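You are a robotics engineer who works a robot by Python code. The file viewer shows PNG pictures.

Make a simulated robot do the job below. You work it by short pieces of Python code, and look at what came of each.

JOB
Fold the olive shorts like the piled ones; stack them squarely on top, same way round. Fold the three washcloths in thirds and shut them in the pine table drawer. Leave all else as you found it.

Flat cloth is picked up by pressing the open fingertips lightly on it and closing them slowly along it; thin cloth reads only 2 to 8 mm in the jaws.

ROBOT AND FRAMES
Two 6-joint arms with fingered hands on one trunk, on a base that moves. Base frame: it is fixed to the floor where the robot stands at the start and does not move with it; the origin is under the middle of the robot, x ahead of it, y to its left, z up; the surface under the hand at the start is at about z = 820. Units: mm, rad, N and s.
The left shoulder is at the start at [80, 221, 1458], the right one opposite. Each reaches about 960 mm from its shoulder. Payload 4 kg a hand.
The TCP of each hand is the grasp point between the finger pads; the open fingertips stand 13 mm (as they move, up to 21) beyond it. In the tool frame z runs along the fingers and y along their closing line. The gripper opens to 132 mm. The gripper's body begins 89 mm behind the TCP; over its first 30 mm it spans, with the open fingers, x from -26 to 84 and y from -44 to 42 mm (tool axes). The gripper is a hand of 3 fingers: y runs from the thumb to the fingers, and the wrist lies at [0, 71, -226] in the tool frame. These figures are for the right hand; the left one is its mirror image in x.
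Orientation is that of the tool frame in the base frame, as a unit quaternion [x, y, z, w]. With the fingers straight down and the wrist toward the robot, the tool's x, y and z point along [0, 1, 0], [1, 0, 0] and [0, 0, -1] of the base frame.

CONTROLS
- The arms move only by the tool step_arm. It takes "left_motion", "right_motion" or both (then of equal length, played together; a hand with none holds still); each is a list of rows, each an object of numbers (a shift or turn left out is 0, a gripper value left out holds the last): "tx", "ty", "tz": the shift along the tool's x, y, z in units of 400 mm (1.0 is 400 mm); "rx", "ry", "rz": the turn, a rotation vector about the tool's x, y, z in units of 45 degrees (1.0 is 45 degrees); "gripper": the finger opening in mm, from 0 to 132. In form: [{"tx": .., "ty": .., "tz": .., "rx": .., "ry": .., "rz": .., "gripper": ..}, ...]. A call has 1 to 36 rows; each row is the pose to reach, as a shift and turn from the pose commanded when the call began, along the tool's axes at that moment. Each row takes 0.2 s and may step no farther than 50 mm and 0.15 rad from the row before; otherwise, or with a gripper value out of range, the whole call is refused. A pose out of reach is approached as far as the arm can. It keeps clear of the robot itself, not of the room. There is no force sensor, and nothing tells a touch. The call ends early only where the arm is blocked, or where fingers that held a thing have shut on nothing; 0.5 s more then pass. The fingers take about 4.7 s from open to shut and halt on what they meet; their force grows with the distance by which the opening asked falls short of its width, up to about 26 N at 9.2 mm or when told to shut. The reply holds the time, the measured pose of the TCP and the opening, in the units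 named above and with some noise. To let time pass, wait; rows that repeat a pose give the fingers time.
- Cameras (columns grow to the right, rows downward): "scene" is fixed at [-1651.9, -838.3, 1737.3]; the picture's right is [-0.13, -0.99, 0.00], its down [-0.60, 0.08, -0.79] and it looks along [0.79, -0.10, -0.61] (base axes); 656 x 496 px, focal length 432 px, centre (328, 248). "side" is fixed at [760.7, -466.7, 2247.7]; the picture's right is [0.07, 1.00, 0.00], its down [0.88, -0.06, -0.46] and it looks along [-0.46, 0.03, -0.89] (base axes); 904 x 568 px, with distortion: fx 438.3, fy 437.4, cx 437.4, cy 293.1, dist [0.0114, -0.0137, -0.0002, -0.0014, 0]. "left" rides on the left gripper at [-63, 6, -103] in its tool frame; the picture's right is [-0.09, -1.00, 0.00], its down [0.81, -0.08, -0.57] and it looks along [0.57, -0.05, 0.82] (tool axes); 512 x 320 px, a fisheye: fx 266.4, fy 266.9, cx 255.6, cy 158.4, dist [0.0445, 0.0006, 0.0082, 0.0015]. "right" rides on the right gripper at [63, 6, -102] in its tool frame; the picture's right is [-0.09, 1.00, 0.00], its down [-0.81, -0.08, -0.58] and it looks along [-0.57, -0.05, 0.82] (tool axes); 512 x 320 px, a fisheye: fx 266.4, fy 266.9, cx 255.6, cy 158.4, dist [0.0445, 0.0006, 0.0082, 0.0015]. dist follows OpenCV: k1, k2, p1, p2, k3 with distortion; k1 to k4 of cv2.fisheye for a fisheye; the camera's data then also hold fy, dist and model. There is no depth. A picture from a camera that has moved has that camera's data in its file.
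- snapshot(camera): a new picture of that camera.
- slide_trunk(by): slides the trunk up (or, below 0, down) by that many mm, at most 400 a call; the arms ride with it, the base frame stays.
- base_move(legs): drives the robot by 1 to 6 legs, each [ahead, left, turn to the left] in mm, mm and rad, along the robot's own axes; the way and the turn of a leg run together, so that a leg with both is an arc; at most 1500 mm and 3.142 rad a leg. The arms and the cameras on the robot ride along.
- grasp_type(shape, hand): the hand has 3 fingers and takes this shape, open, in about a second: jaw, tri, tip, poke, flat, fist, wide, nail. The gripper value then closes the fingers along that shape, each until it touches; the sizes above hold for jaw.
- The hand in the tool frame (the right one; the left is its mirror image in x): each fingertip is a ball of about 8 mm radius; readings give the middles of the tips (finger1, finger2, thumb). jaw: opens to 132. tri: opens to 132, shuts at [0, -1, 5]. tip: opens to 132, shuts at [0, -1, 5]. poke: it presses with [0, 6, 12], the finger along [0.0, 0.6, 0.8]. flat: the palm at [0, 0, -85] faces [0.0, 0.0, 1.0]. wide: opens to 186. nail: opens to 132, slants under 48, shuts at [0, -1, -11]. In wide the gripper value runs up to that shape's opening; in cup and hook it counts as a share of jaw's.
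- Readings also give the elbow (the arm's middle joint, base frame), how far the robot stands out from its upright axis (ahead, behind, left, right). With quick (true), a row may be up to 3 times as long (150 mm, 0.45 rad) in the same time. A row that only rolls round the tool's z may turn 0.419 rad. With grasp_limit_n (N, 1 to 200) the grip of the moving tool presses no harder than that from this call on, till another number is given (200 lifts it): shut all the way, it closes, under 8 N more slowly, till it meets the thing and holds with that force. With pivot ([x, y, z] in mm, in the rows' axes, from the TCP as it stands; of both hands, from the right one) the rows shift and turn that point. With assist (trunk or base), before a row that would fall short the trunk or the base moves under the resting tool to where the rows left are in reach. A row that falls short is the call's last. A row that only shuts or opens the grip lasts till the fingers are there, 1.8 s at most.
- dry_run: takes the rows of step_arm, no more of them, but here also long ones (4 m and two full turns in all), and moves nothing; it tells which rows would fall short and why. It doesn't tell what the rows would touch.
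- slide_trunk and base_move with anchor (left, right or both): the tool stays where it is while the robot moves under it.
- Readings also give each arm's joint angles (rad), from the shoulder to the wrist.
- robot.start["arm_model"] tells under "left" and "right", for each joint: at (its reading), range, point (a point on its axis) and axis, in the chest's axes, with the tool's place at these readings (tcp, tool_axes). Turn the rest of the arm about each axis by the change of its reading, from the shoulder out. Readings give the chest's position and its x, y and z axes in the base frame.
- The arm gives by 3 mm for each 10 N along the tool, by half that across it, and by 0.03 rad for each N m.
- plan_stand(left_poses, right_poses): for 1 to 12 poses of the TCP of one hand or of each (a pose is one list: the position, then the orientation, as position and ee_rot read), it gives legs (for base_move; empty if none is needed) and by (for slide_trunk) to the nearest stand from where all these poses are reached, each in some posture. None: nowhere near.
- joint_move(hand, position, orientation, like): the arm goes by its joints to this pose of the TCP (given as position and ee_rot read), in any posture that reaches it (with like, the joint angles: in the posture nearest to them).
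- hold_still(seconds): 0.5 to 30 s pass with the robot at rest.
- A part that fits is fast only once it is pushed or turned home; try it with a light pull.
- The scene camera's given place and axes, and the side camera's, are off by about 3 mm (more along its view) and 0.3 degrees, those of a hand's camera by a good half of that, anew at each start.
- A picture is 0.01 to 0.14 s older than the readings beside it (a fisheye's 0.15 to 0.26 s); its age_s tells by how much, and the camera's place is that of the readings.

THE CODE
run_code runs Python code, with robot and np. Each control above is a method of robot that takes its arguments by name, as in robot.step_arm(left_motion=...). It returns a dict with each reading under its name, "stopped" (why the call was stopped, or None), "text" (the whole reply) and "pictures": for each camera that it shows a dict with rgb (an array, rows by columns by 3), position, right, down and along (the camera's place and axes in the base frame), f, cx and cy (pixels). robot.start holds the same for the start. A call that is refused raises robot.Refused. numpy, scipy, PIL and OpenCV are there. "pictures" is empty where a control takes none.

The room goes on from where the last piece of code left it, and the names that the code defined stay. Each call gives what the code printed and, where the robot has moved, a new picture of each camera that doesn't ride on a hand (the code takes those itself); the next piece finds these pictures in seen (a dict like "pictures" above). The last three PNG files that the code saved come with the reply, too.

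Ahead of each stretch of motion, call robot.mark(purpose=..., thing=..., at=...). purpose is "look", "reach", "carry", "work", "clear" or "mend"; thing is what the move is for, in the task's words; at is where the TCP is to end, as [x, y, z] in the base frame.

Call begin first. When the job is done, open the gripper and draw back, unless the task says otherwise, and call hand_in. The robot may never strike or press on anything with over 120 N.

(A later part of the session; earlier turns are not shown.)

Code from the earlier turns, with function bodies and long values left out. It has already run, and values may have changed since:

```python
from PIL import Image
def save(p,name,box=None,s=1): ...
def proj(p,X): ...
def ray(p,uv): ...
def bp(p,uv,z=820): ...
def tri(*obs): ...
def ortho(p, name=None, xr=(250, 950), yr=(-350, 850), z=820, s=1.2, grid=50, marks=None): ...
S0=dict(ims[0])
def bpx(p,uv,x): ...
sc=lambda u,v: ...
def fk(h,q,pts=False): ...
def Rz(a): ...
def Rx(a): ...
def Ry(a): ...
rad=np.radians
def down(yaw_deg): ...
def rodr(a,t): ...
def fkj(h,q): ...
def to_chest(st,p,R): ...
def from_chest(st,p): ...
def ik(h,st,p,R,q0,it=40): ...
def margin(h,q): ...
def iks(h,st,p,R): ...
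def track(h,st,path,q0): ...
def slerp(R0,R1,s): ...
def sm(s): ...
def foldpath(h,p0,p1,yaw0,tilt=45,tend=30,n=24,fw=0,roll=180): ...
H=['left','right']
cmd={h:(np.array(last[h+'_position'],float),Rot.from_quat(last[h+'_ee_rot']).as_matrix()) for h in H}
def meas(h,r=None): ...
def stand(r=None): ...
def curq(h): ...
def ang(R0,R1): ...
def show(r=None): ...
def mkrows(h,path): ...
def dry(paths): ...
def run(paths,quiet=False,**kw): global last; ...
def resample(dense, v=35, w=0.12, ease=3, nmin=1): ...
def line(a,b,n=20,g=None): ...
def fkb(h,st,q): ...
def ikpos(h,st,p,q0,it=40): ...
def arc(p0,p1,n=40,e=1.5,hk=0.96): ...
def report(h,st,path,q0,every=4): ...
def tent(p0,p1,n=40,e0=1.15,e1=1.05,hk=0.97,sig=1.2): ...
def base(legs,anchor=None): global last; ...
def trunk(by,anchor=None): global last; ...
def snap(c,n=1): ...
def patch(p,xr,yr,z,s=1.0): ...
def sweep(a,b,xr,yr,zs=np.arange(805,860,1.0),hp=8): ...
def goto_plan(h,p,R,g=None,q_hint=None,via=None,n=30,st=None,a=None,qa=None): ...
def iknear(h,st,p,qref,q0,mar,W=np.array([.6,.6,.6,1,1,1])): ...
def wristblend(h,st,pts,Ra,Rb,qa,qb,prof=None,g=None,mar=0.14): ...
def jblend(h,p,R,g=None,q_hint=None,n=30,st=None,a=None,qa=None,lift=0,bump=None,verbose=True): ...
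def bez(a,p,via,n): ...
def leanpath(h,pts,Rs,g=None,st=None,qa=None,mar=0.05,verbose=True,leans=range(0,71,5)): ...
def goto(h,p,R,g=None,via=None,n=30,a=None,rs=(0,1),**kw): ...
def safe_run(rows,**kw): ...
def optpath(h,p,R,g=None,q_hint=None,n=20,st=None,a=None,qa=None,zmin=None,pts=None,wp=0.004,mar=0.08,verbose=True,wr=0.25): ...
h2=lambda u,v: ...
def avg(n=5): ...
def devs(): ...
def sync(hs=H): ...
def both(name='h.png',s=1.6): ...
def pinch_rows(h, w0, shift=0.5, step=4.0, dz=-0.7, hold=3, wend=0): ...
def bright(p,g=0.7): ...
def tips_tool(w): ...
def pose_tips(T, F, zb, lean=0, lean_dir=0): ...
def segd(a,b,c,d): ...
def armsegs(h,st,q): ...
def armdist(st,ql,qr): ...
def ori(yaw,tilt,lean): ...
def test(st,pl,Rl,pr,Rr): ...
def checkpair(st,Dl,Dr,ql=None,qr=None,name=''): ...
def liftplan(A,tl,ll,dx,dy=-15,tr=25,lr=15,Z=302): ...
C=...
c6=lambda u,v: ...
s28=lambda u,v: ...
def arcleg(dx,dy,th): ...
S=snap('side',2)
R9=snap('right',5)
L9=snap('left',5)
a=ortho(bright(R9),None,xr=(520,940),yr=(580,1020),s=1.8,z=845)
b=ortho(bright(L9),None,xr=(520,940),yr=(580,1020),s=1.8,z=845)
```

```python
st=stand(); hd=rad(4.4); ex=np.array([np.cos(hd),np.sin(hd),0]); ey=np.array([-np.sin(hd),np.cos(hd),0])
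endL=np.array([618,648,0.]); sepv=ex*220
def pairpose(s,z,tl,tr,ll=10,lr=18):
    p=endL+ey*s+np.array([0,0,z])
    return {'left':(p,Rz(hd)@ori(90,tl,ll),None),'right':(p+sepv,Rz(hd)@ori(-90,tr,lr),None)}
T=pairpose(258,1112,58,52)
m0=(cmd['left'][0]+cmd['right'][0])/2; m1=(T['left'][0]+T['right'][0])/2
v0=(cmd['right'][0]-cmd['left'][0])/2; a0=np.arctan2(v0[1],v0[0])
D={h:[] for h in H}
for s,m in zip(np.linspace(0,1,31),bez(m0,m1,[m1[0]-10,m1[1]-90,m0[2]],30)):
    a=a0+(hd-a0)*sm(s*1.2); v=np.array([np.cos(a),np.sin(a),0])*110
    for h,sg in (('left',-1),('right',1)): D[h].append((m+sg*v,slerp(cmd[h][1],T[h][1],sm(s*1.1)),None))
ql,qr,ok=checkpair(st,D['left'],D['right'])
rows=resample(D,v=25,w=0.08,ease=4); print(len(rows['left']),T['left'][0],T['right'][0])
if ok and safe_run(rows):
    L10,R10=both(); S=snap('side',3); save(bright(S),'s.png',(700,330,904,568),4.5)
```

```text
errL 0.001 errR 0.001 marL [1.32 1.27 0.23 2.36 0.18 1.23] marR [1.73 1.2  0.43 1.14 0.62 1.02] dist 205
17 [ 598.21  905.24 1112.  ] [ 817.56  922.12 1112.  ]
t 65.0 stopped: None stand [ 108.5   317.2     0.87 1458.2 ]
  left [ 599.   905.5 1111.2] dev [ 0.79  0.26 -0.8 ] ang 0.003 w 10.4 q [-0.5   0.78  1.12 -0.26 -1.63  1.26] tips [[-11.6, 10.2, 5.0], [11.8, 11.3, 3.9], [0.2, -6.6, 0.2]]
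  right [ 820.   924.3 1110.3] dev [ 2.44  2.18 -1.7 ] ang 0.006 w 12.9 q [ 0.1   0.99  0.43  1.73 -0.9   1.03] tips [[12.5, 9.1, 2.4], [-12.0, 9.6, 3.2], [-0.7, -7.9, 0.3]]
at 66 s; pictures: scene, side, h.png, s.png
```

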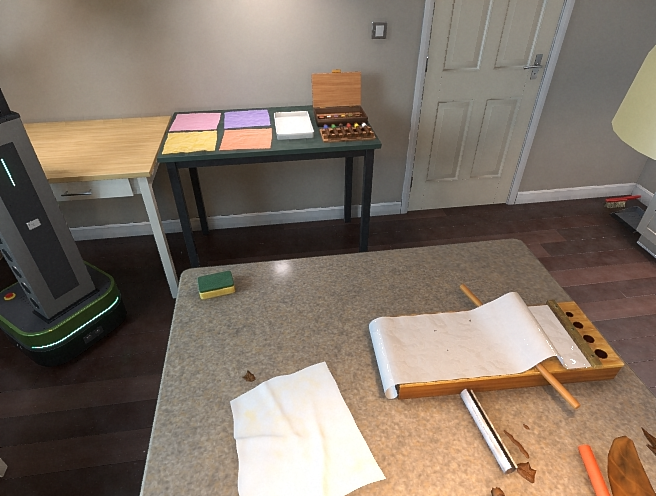

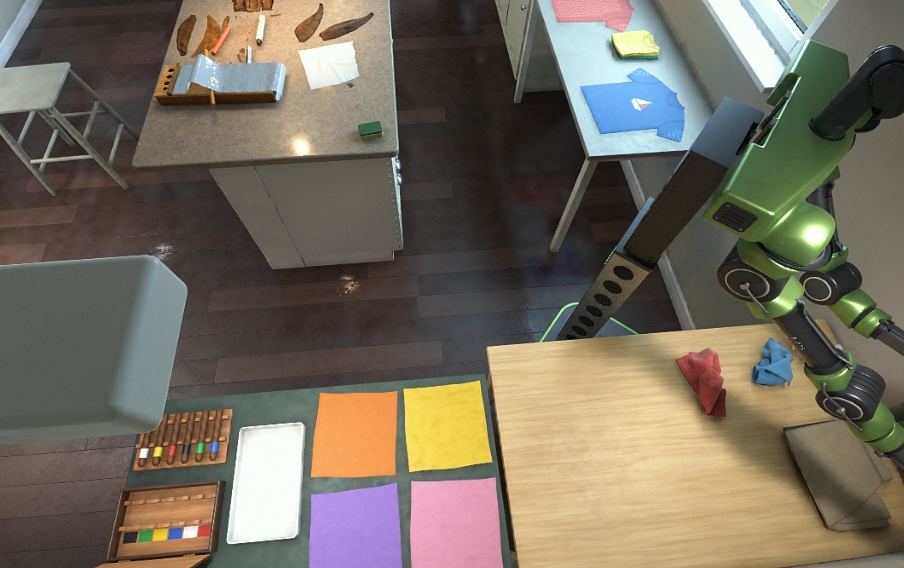

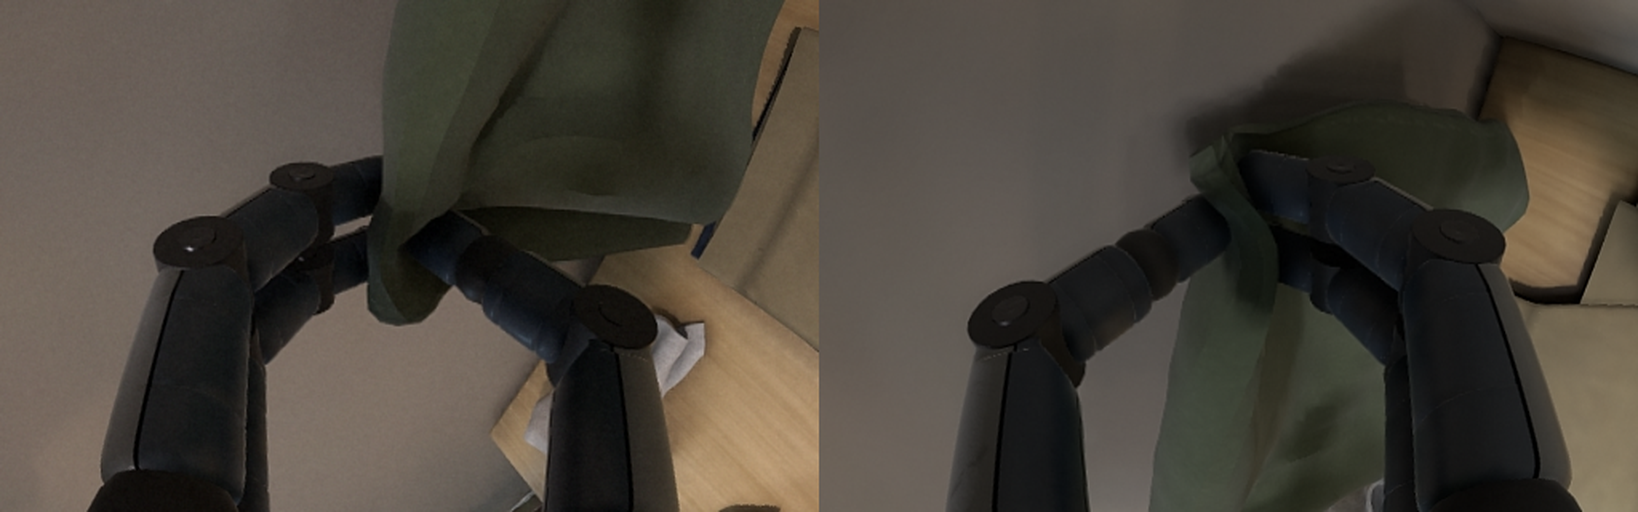

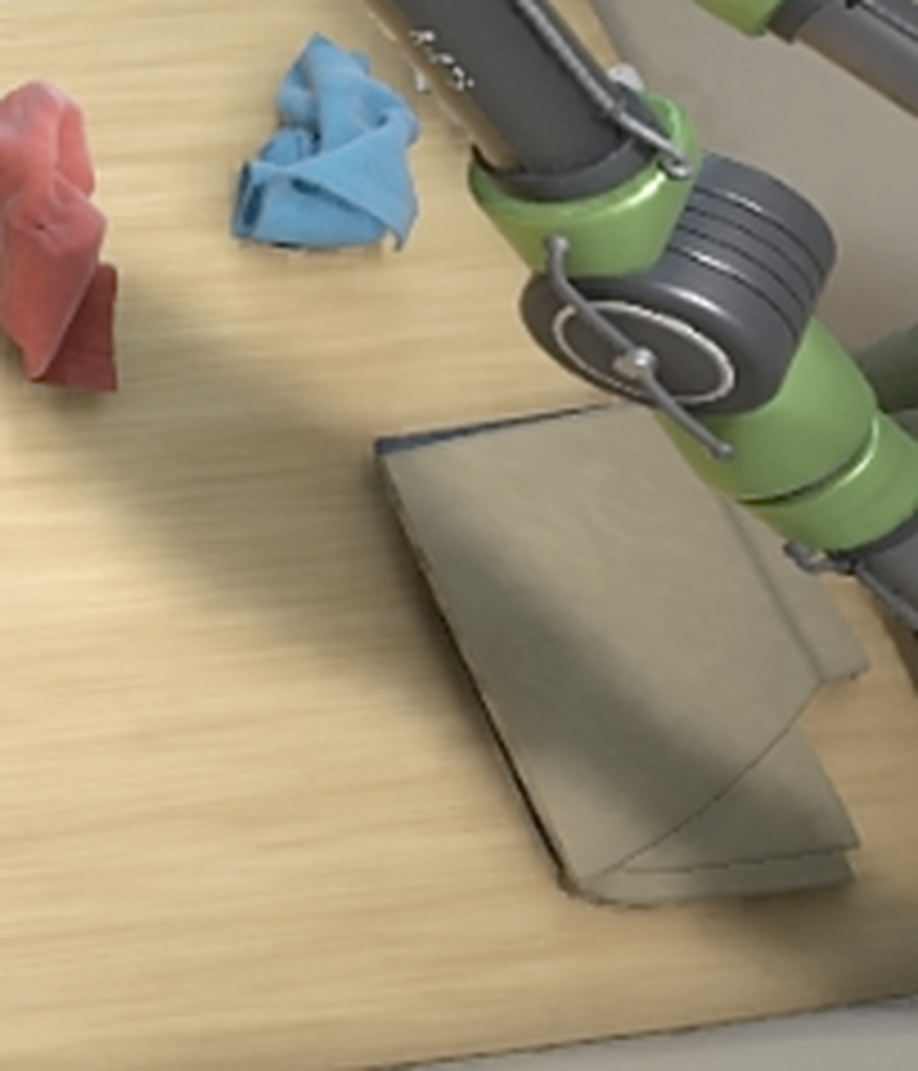

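```python
for z in (900,920,940):
    print(z,'top leg inner',bp(L10,(715/1.6,222/1.6),z),'other',bp(L10,(690/1.6,242/1.6),z),'hem mid',bp(L10,(780/1.6,10/1.6),z),'outer',bp(R10,(1527/1.6-512,200/1.6),z))
save(bright(L10,0.6),'l.png',(200,0,512,260),4); save(bright(R10,0.6),'r.png',(200,0,512,320),3.5)
```

```text
900 top leg inner [607.71 881.24 900.  ] other [587.72 888.05 900.  ] hem mid [739.01 905.45 900.  ] outer [832.99 892.96 900.  ]
920 top leg inner [611.27 877.33 920.  ] other [592.7  883.65 920.  ] hem mid [733.22 899.81 920.  ] outer [835.42 889.55 920.  ]
940 top leg inner [614.82 873.42 940.  ] other [597.68 879.26 940.  ] hem mid [727.44 894.18 940.  ] outer [837.85 886.15 940.  ]
at 66 s; pictures: l.png, r.png
```

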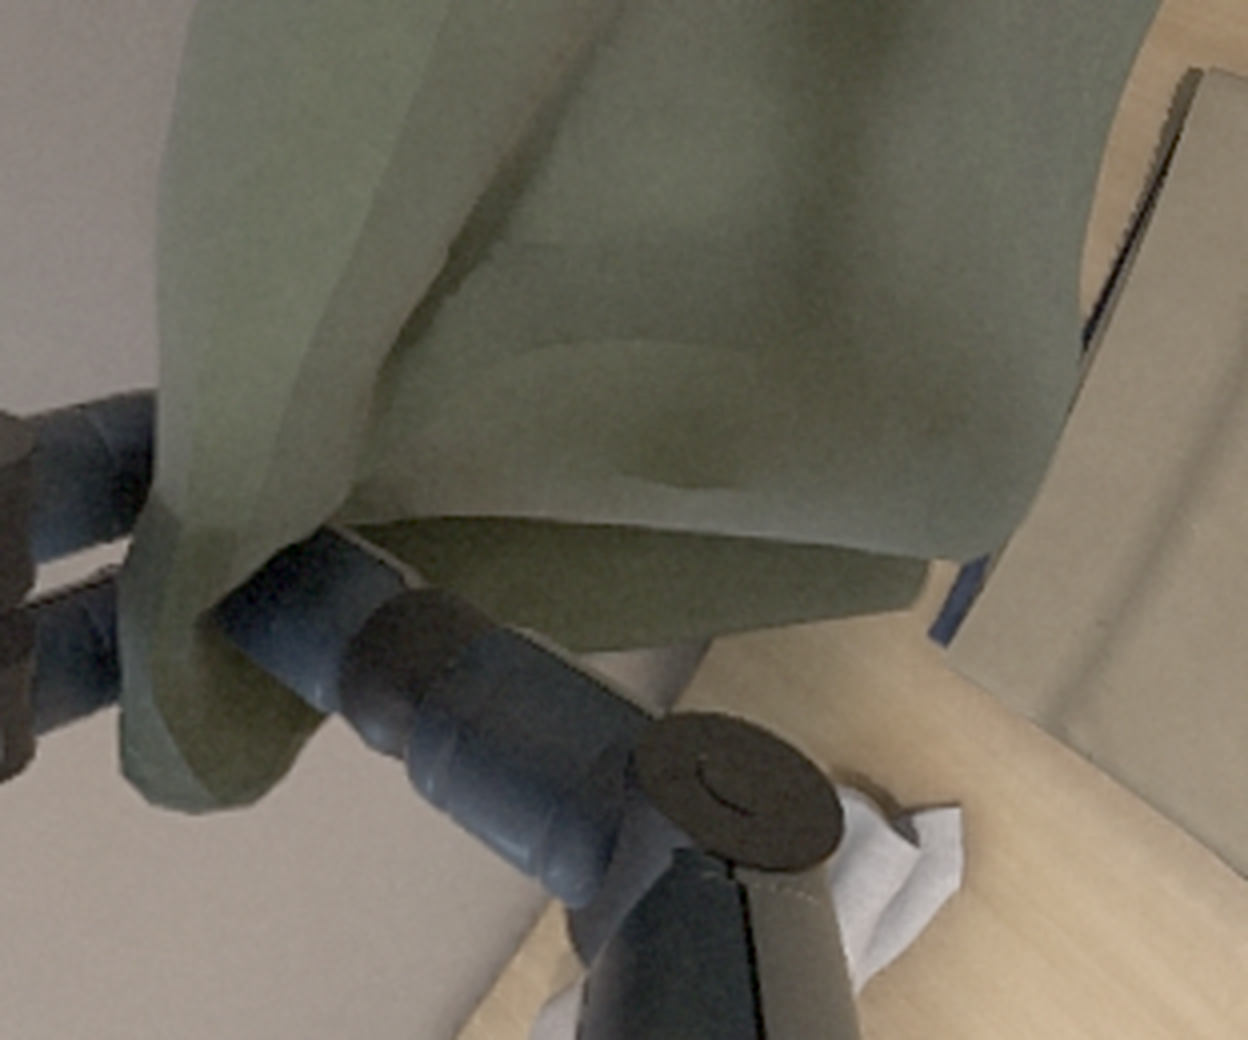

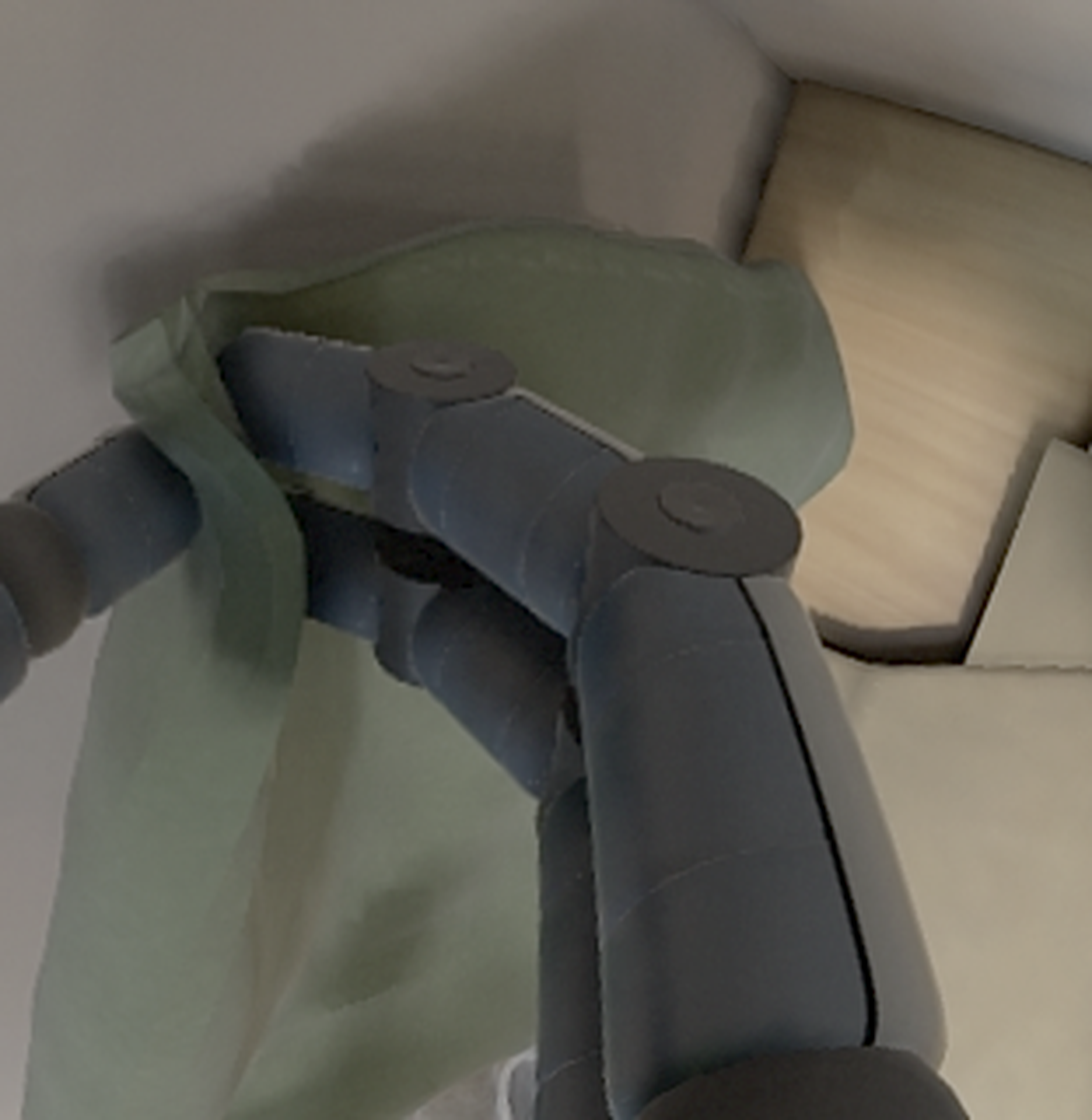

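```python
from scipy.interpolate import PchipInterpolator
K=np.array([[258,1112],[254,1080],[236,1056],[200,1046],[160,1033],[110,990],[55,932],[18,893],[0,875.]])
u=np.r_[0,np.cumsum(np.linalg.norm(np.diff(K,axis=0),axis=1))]; u/=u[-1]
KK=PchipInterpolator(u,K,axis=0)(np.linspace(0,1,61))
PP=[pairpose(s,z,58-16*sm(1-s/200),52-17*sm(1-s/200),10-10*sm(1-s/258),18-6*sm(1-s/258)) for s,z in KK]
D={h:[p[h] for p in PP] for h in H}
ql,qr,ok=checkpair(stand(),D['left'],D['right'])
rowsP=resample(D,v=20,w=0.08,ease=3); print(len(rowsP['left']),[w[0].round().tolist() for w in rowsP['left']])
t=dry(rowsP); print(t)
if ok and 'every row' in t:
    run({h:rowsP[h][:13] for h in H})
    L11,R11=snap('left',2),snap('right',2); save(np.hstack([bright(L11)['rgb'],bright(R11)['rgb']]),'h.png',None,1.6); S=snap('side',3); save(bright(S),'s.png',(700,330,904,568),4.5)
```

```text
errL 0.037 errR 2.561 marL [1.04 1.16 0.07 2.58 0.37 1.38] marR [1.33 0.97 0.   0.94 0.81 0.  ] dist 188
21 [[598.0, 905.0, 1106.0], [598.0, 904.0, 1093.0], [599.0, 899.0, 1074.0], [600.0, 887.0, 1059.0], [601.0, 870.0, 1051.0], [602.0, 851.0, 1047.0], [604.0, 832.0, 1042.0], [605.0, 814.0, 1036.0], [607.0, 797.0, 1027.0], [608.0, 782.0, 1014.0], [609.0, 768.0, 1001.0], [610.0, 755.0, 987.0], [611.0, 741.0, 973.0], [612.0, 728.0, 959.0], [613.0, 715.0, 945.0], [614.0, 702.0, 931.0], [615.0, 688.0, 917.0], [616.0, 675.0, 903.0], [617.0, 662.0, 889.0], [618.0, 653.0, 880.0], [618.0, 648.0, 875.0]]
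left hand would fall short: row 19, 20, 21 (row 19: the arm is stretched; short by 9.0 mm and 0.0 rad; the last pose is in reach with the trunk moved by -50.0 mm; with assist the robot looks for a place from which the rows are in reach)
right hand would fall short: row 2, 3, 4 (row 2: the arm is stretched; short by 6.0 mm and 0.0 rad; another posture of the arm reaches the last pose; with assist the robot looks for a place from which the rows are in reach)
left fingertips at the last pose, as now bent (base frame): [[629.0, 661.0, 878.0], [605.0, 659.0, 879.0], [618.0, 644.0, 870.0]]
right fingertips at the last pose, as now bent (base frame): [[850.0, 661.0, 870.0], [827.0, 659.0, 864.0], [835.0, 672.0, 879.0]]
at 66 s; pictures: scene, side
```

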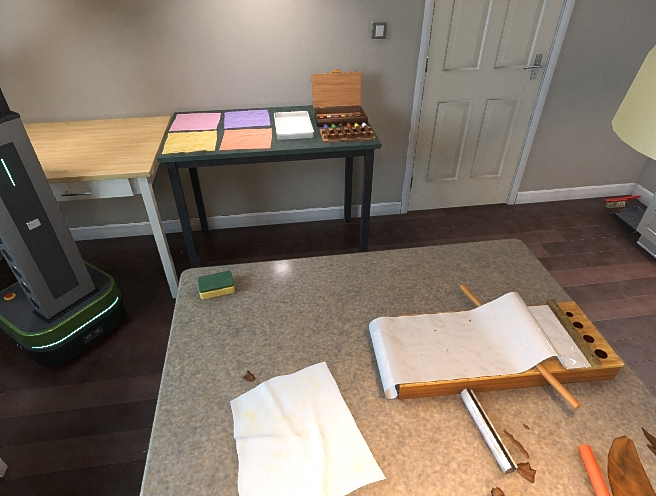

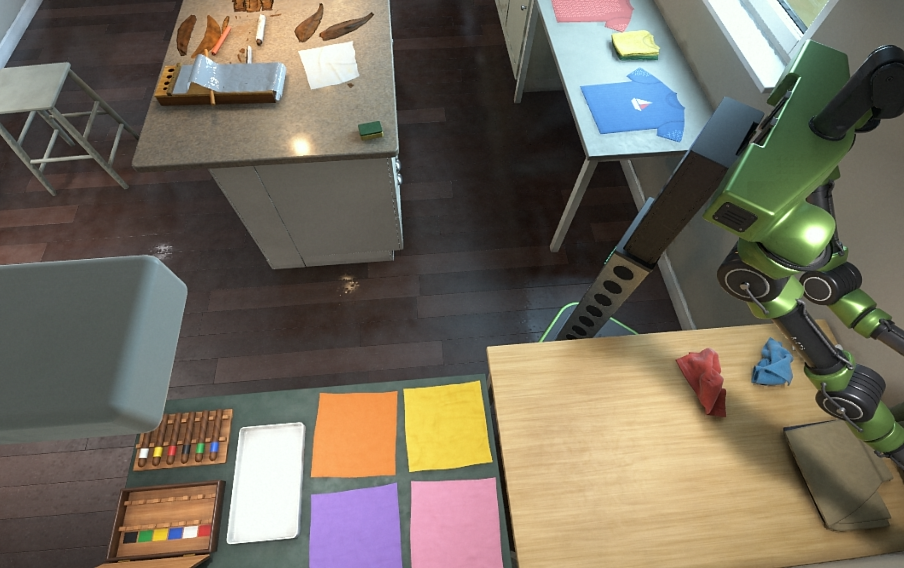

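```python
K=np.array([[258,1066],[236,1054],[200,1046],[160,1033],[110,990],[55,932],[18,893],[0,875.]])
u=np.r_[0,np.cumsum(np.linalg.norm(np.diff(K,axis=0),axis=1))]; u/=u[-1]
KK=PchipInterpolator(u,K,axis=0)(np.linspace(0,1,61))
PP=[pairpose(s,z,58-16*sm(1-s/200),52-17*sm(1-s/200),10-4*sm(1-s/258),18-6*sm(1-s/258)) for s,z in KK]
D={h:[p[h] for p in PP] for h in H}
s0=stand(); ql,qr,ok=checkpair((s0[0],s0[1],s0[2],s0[3]-45),D['left'],D['right'])
if ok:
    trunk(-45)
    rowsP=resample(D,v=20,w=0.08,ease=3); t=dry(rowsP); print(len(rowsP['left']),t)
    if 'every row' in t:
        run({h:rowsP[h][:11] for h in H})
        L11,R11=snap('left',2),snap('right',2); save(np.hstack([bright(L11)['rgb'],bright(R11)['rgb']]),'h.png',None,1.6); S=snap('side',3); save(bright(S),'s.png',(700,330,904,568),4.5)
```

```text
errL 0.000 errR 0.000 marL [1.04 1.39 0.77 2.59 0.33 1.39] marR [1.45 1.19 0.42 1.14 0.88 1.57] dist 164
t 67.7 stopped: None stand [ 108.5   317.2     0.87 1413.  ]
  left [ 598.9  905.2 1067.3] dev [0. 0. 0.] ang 0.0 w 10.4 q [-0.5   0.78  1.12 -0.26 -1.64  1.26] tips [[-11.6, 10.2, 5.0], [11.8, 11.3, 3.9], [0.2, -6.6, 0.2]]
  right [ 819.7  924.3 1065.9] dev [0. 0. 0.] ang 0.0 w 12.9 q [ 0.1   0.99  0.43  1.75 -0.91  1.02] tips [[12.5, 9.1, 2.4], [-12.0, 9.6, 3.2], [-0.7, -7.9, 0.3]]
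19 every row is in reach
left fingertips at the last pose, as now bent (base frame): [[627.0, 661.0, 880.0], [603.0, 658.0, 878.0], [618.0, 643.0, 870.0]]
right fingertips at the last pose, as now bent (base frame): [[847.0, 658.0, 872.0], [824.0, 655.0, 867.0], [832.0, 669.0, 882.0]]
t 71.3 stopped: None stand [ 108.5   317.2     0.87 1413.  ]
  left [610.1 741.3 973.1] dev [-0.73  0.15 -0.31] ang 0.001 w 10.4 q [-0.72  0.68  1.1  -0.15 -1.63  1.49] tips [[-11.6, 10.2, 5.0], [11.8, 11.3, 3.9], [0.2, -6.6, 0.2]]
  right [827.5 755.9 974.9] dev [-2.68 -2.13  1.49] ang 0.009 w 12.9 q [ 0.29  0.56  1.05  1.4  -1.05  1.45] tips [[12.5, 9.1, 2.4], [-12.5, 10.8, 4.0], [-0.7, -7.9, 0.3]]
at 72 s; pictures: scene, side, h.png, s.png
```

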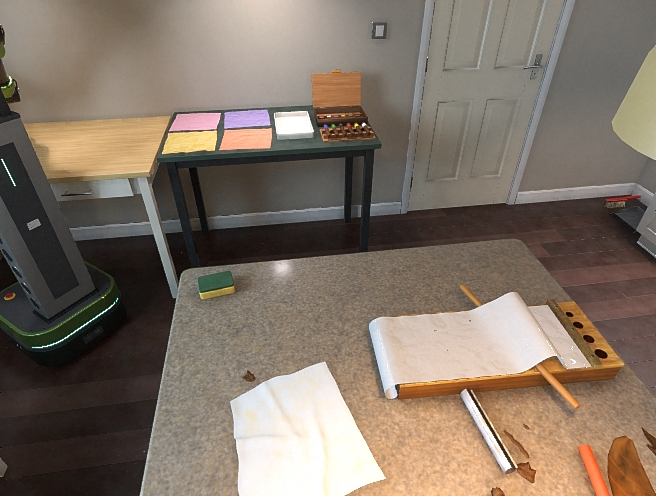

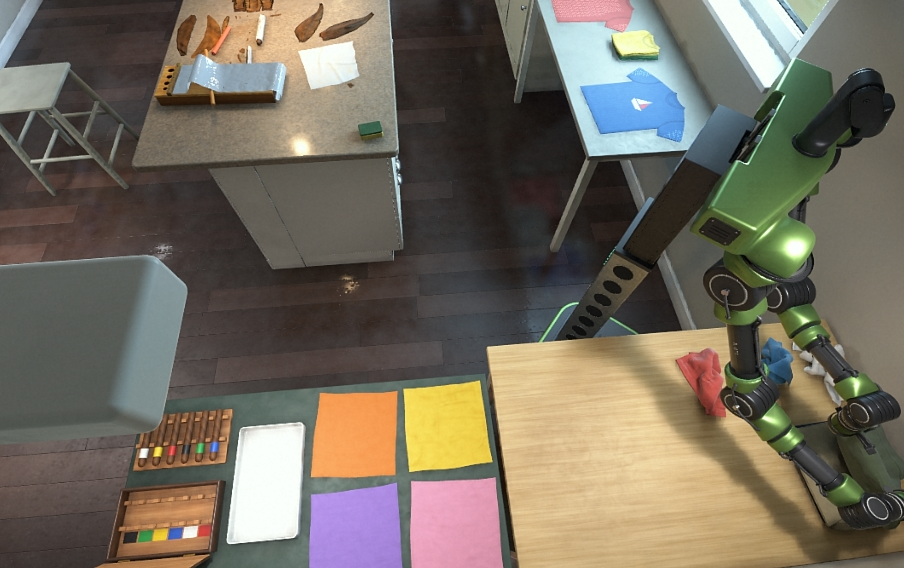

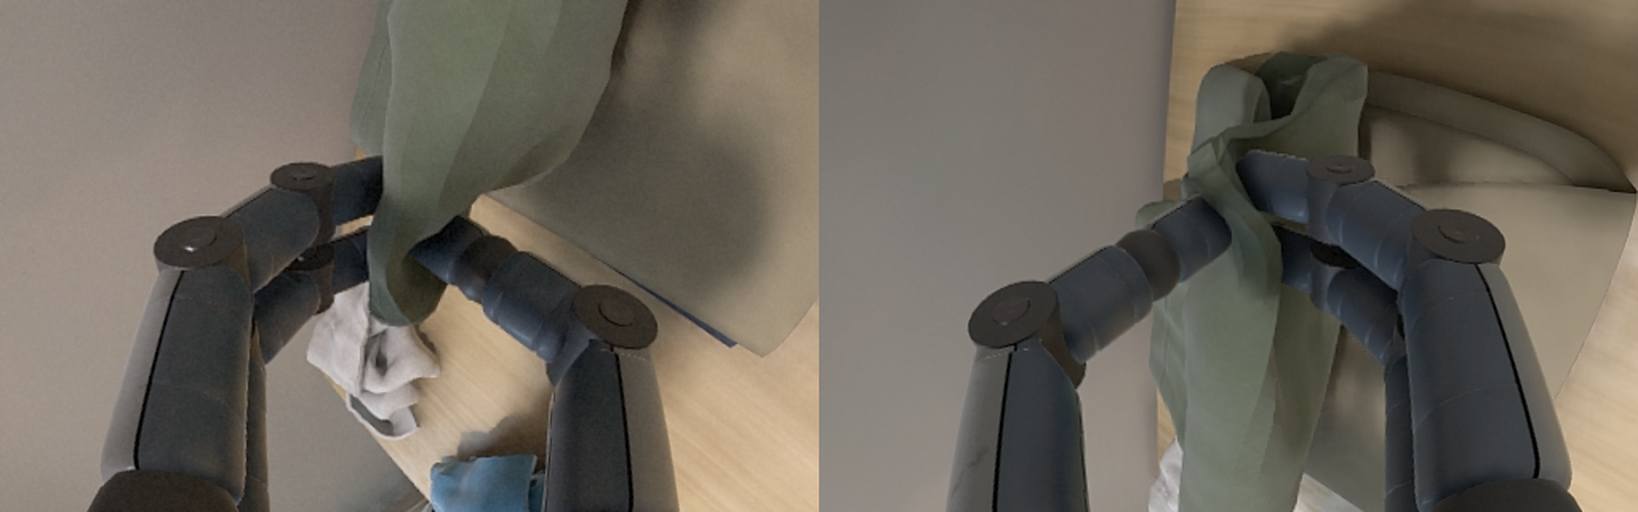

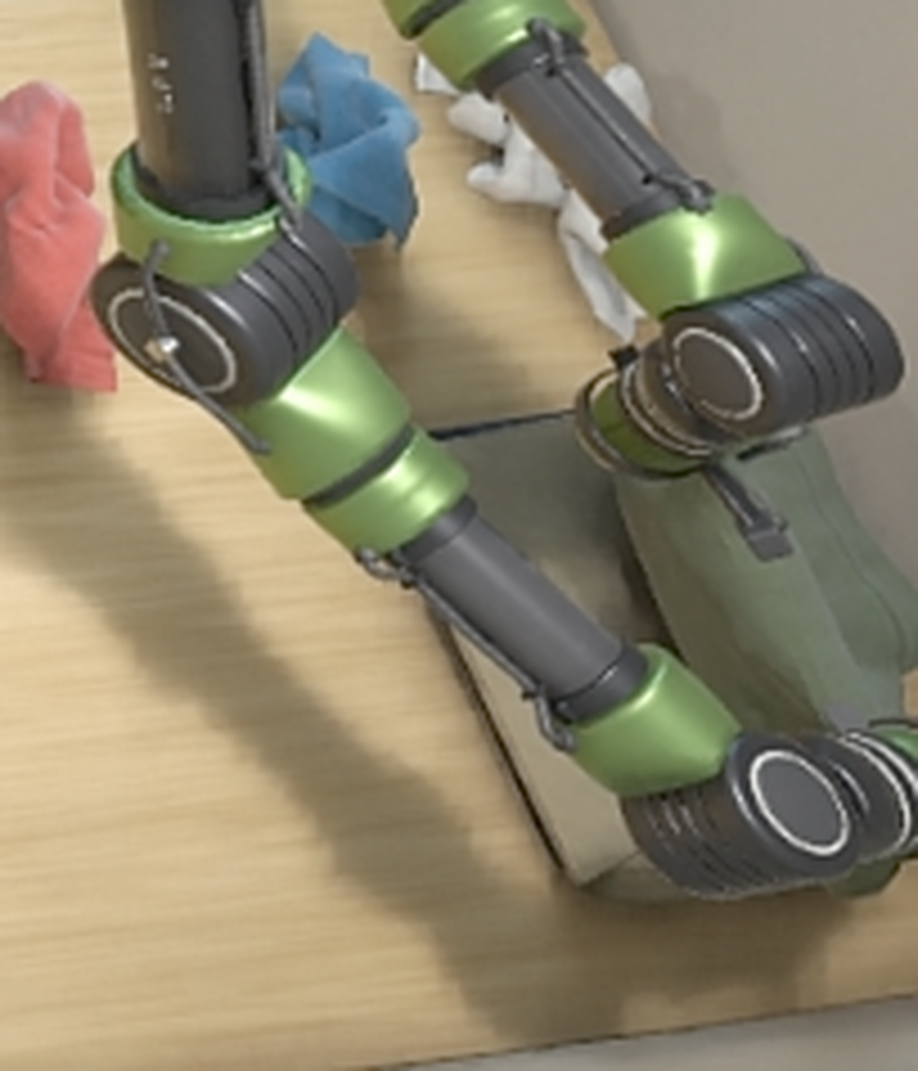

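```python
save(bright(R11,0.6),'r0.png',(180,0,512,240),3.5)
run({h:rowsP[h][11:] for h in H})
L12,R12=snap('left',2),snap('right',2); save(np.hstack([bright(L12)['rgb'],bright(R12)['rgb']]),'h.png',None,1.6); S=snap('side',3); save(bright(S),'s.png',(740,380,904,568),5.5)
```

```text
t 73.7 stopped: None stand [ 108.5   317.2     0.87 1413.  ]
  left [616.3 648.5 874.8] dev [-1.7  0.5 -0.2] ang 0.004 w 10.4 q [-0.83  0.69  0.82 -0.04 -1.41  1.61] tips [[-11.6, 10.2, 5.0], [11.8, 11.3, 3.9], [0.2, -6.6, 0.2]]
  right [833.8 662.9 877.3] dev [-3.55 -1.98  2.3 ] ang 0.01 w 12.6 q [ 0.41  0.48  0.98  1.34 -1.13  1.36] tips [[12.5, 9.1, 2.4], [-12.5, 10.8, 4.0], [-0.7, -7.9, 0.3]]
at 74 s; pictures: scene, side, r0.png, h.png, s.png
```

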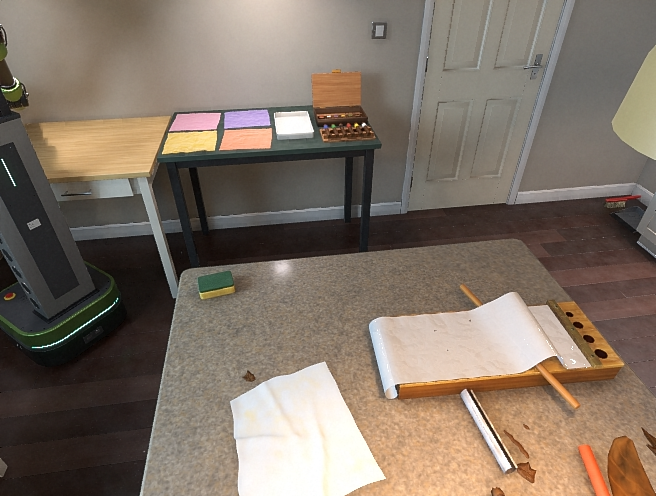

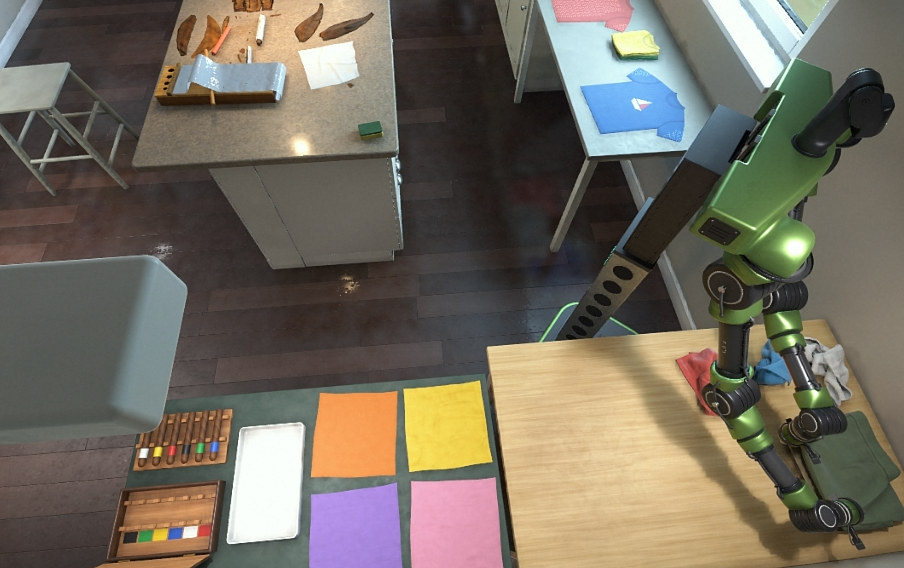

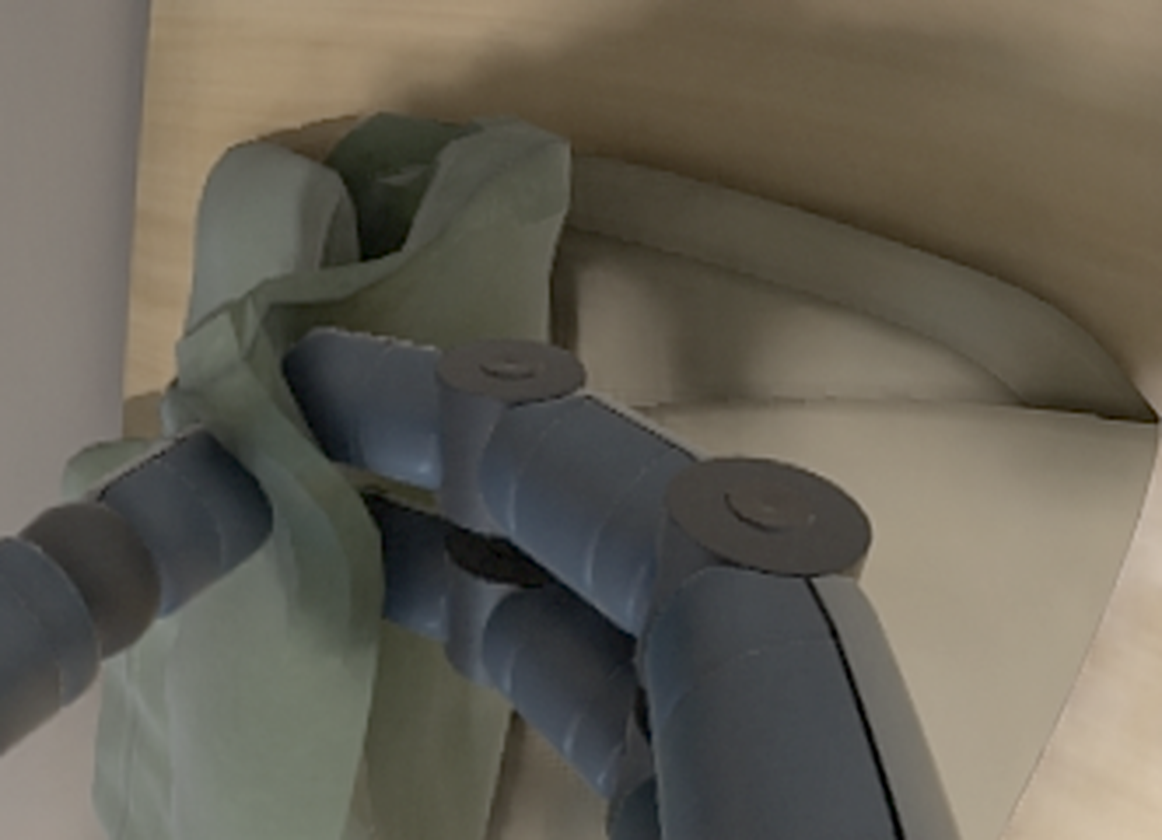

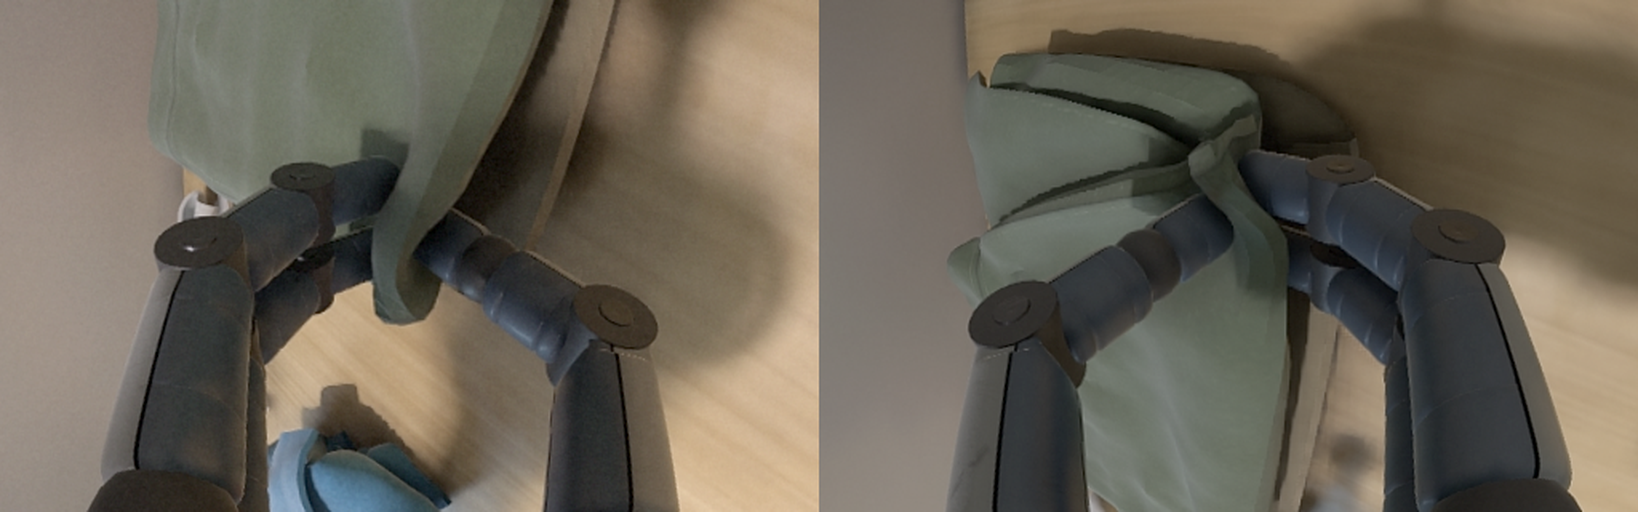

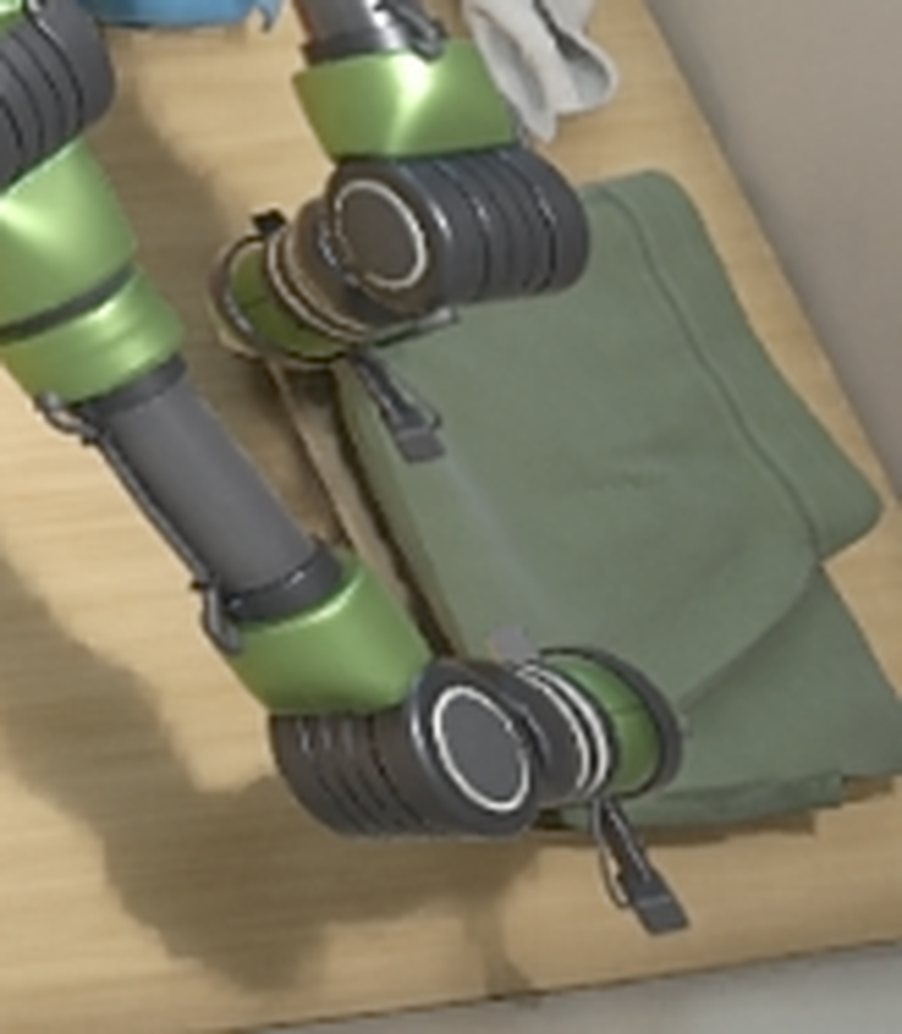

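```python
pile=[(592,625),(860,644),(562,889),(756,903),(759,866),(872,700),(868,830)]
pileS=[(x-9,y-3) for x,y in pile]
a=ortho(bright(S),None,xr=(500,940),yr=(560,1000),s=1.8,z=860,marks=pileS)
b=ortho(bright(R12),None,xr=(500,940),yr=(560,1000),s=1.8,z=858,marks=pile)
Image.fromarray(np.hstack([np.array(a),np.array(b)])).save('o.png')
ortho(bright(L12),'o2.png',xr=(500,940),yr=(560,1000),s=1.8,z=860,marks=pile)
```

```text
at 74 s; pictures: o.png, o2.png
```

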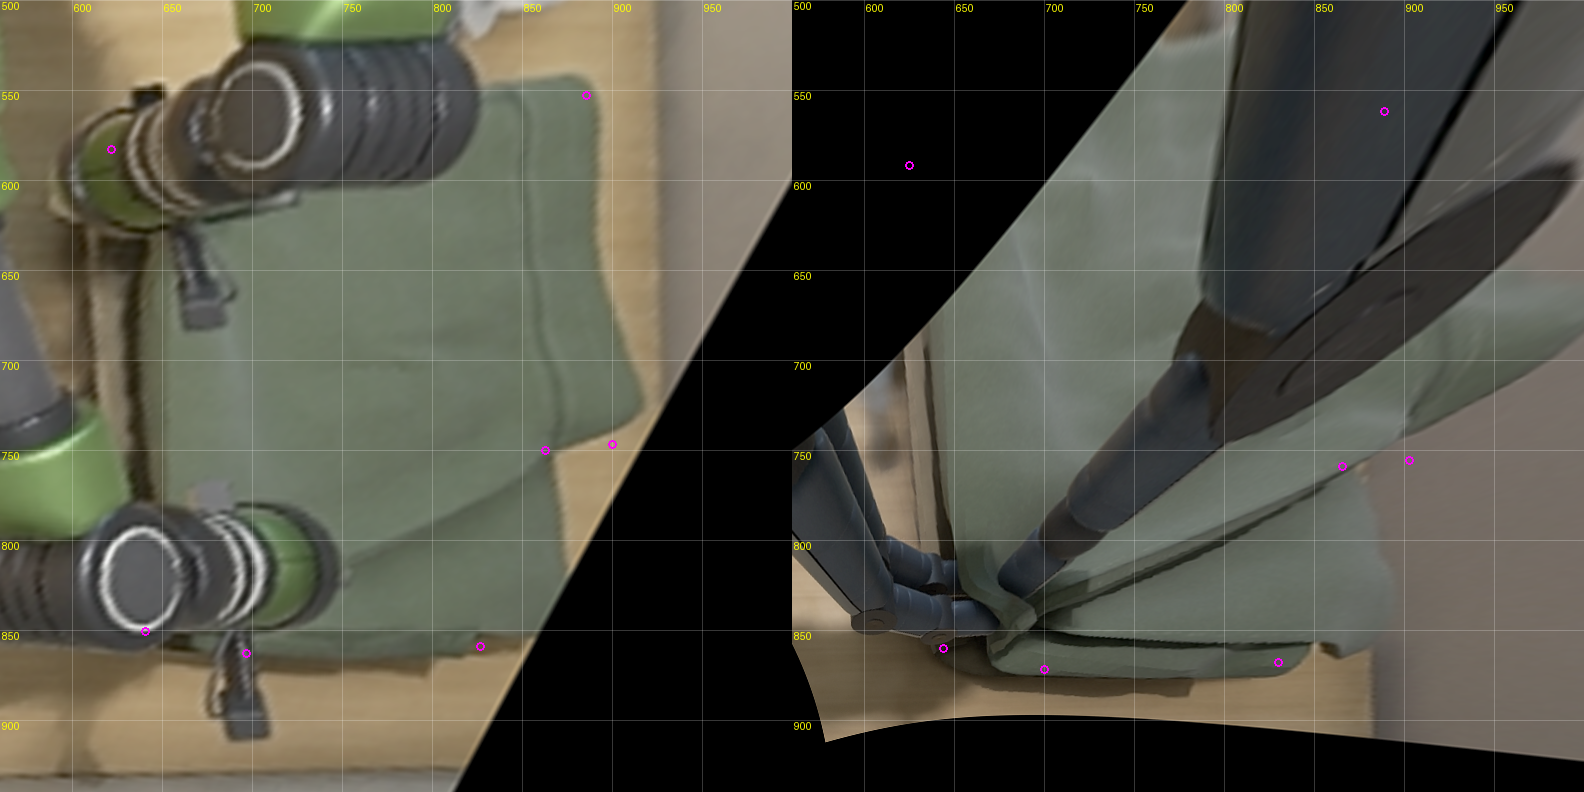

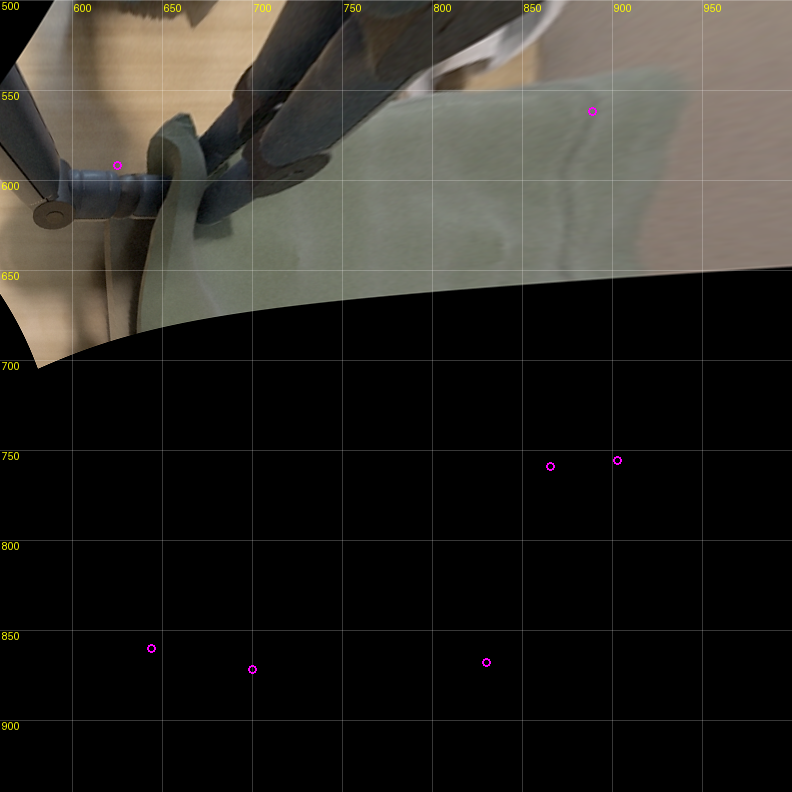

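```python
rows={}
for h in H:
    p,R=cmd[h]; d=np.array([9,-11,-2.]) if h=='right' else np.array([7,-13,-1.])
    w=[(p+d*i/3,R,None) for i in (1,2,3)]; p=w[-1][0]
    w+=[(p+np.array([0,-0.8*i,0.5*i]),R,float(10+5*i)) for i in range(1,7)]; p=w[-1][0]
    tail=resample({h:[(x,R,44.) for x in bez(p,p+np.array([0,-100,75]),p+np.array([0,-55,18]),20)]},v=22,nmin=8)[h]
    rows[h]=w+tail
t=dry(rows); print(t)
if 'every row' in t:
    robot.mark(purpose='clear',thing='olive shorts',at=rows['right'][-1][0].round().tolist())
    run(rows)
    L13,R13=snap('left',3),snap('right',3); save(np.hstack([bright(L13)['rgb'],bright(R13)['rgb']]),'h.png',None,1.6); S=snap('side',3); ortho(bright(S),'o.png',xr=(500,940),yr=(560,1000),s=1.8,z=860,marks=pileS)
```

```text
every row is in reach
left fingertips at the last pose, as now bent (base frame): [[634.0, 543.0, 957.0], [610.0, 541.0, 955.0], [624.0, 526.0, 947.0]]
right fingertips at the last pose, as now bent (base frame): [[856.0, 542.0, 949.0], [834.0, 540.0, 942.0], [841.0, 554.0, 958.0]]
t 79.8 stopped: None stand [ 108.5   317.2     0.87 1413.  ]
  left [623.6 530.8 951.9] dev [-1.4  0.6 -0.1] ang 0.004 w 42.8 q [-1.02  0.72  0.99 -0.06 -1.61  1.79] tips [[-12.1, 30.1, 5.8], [11.5, 29.6, 4.7], [-0.4, -30.8, 3.8]]
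  right [842.8 546.3 953.3] dev [-3.55 -2.78  2.3 ] ang 0.012 w 41.7 q [ 0.63  0.36  1.39  1.27 -1.41  1.59] tips [[11.8, 29.2, 5.9], [-11.7, 29.8, 5.9], [0.3, -31.3, 4.7]]
at 80 s; pictures: scene, side, h.png, o.png
```

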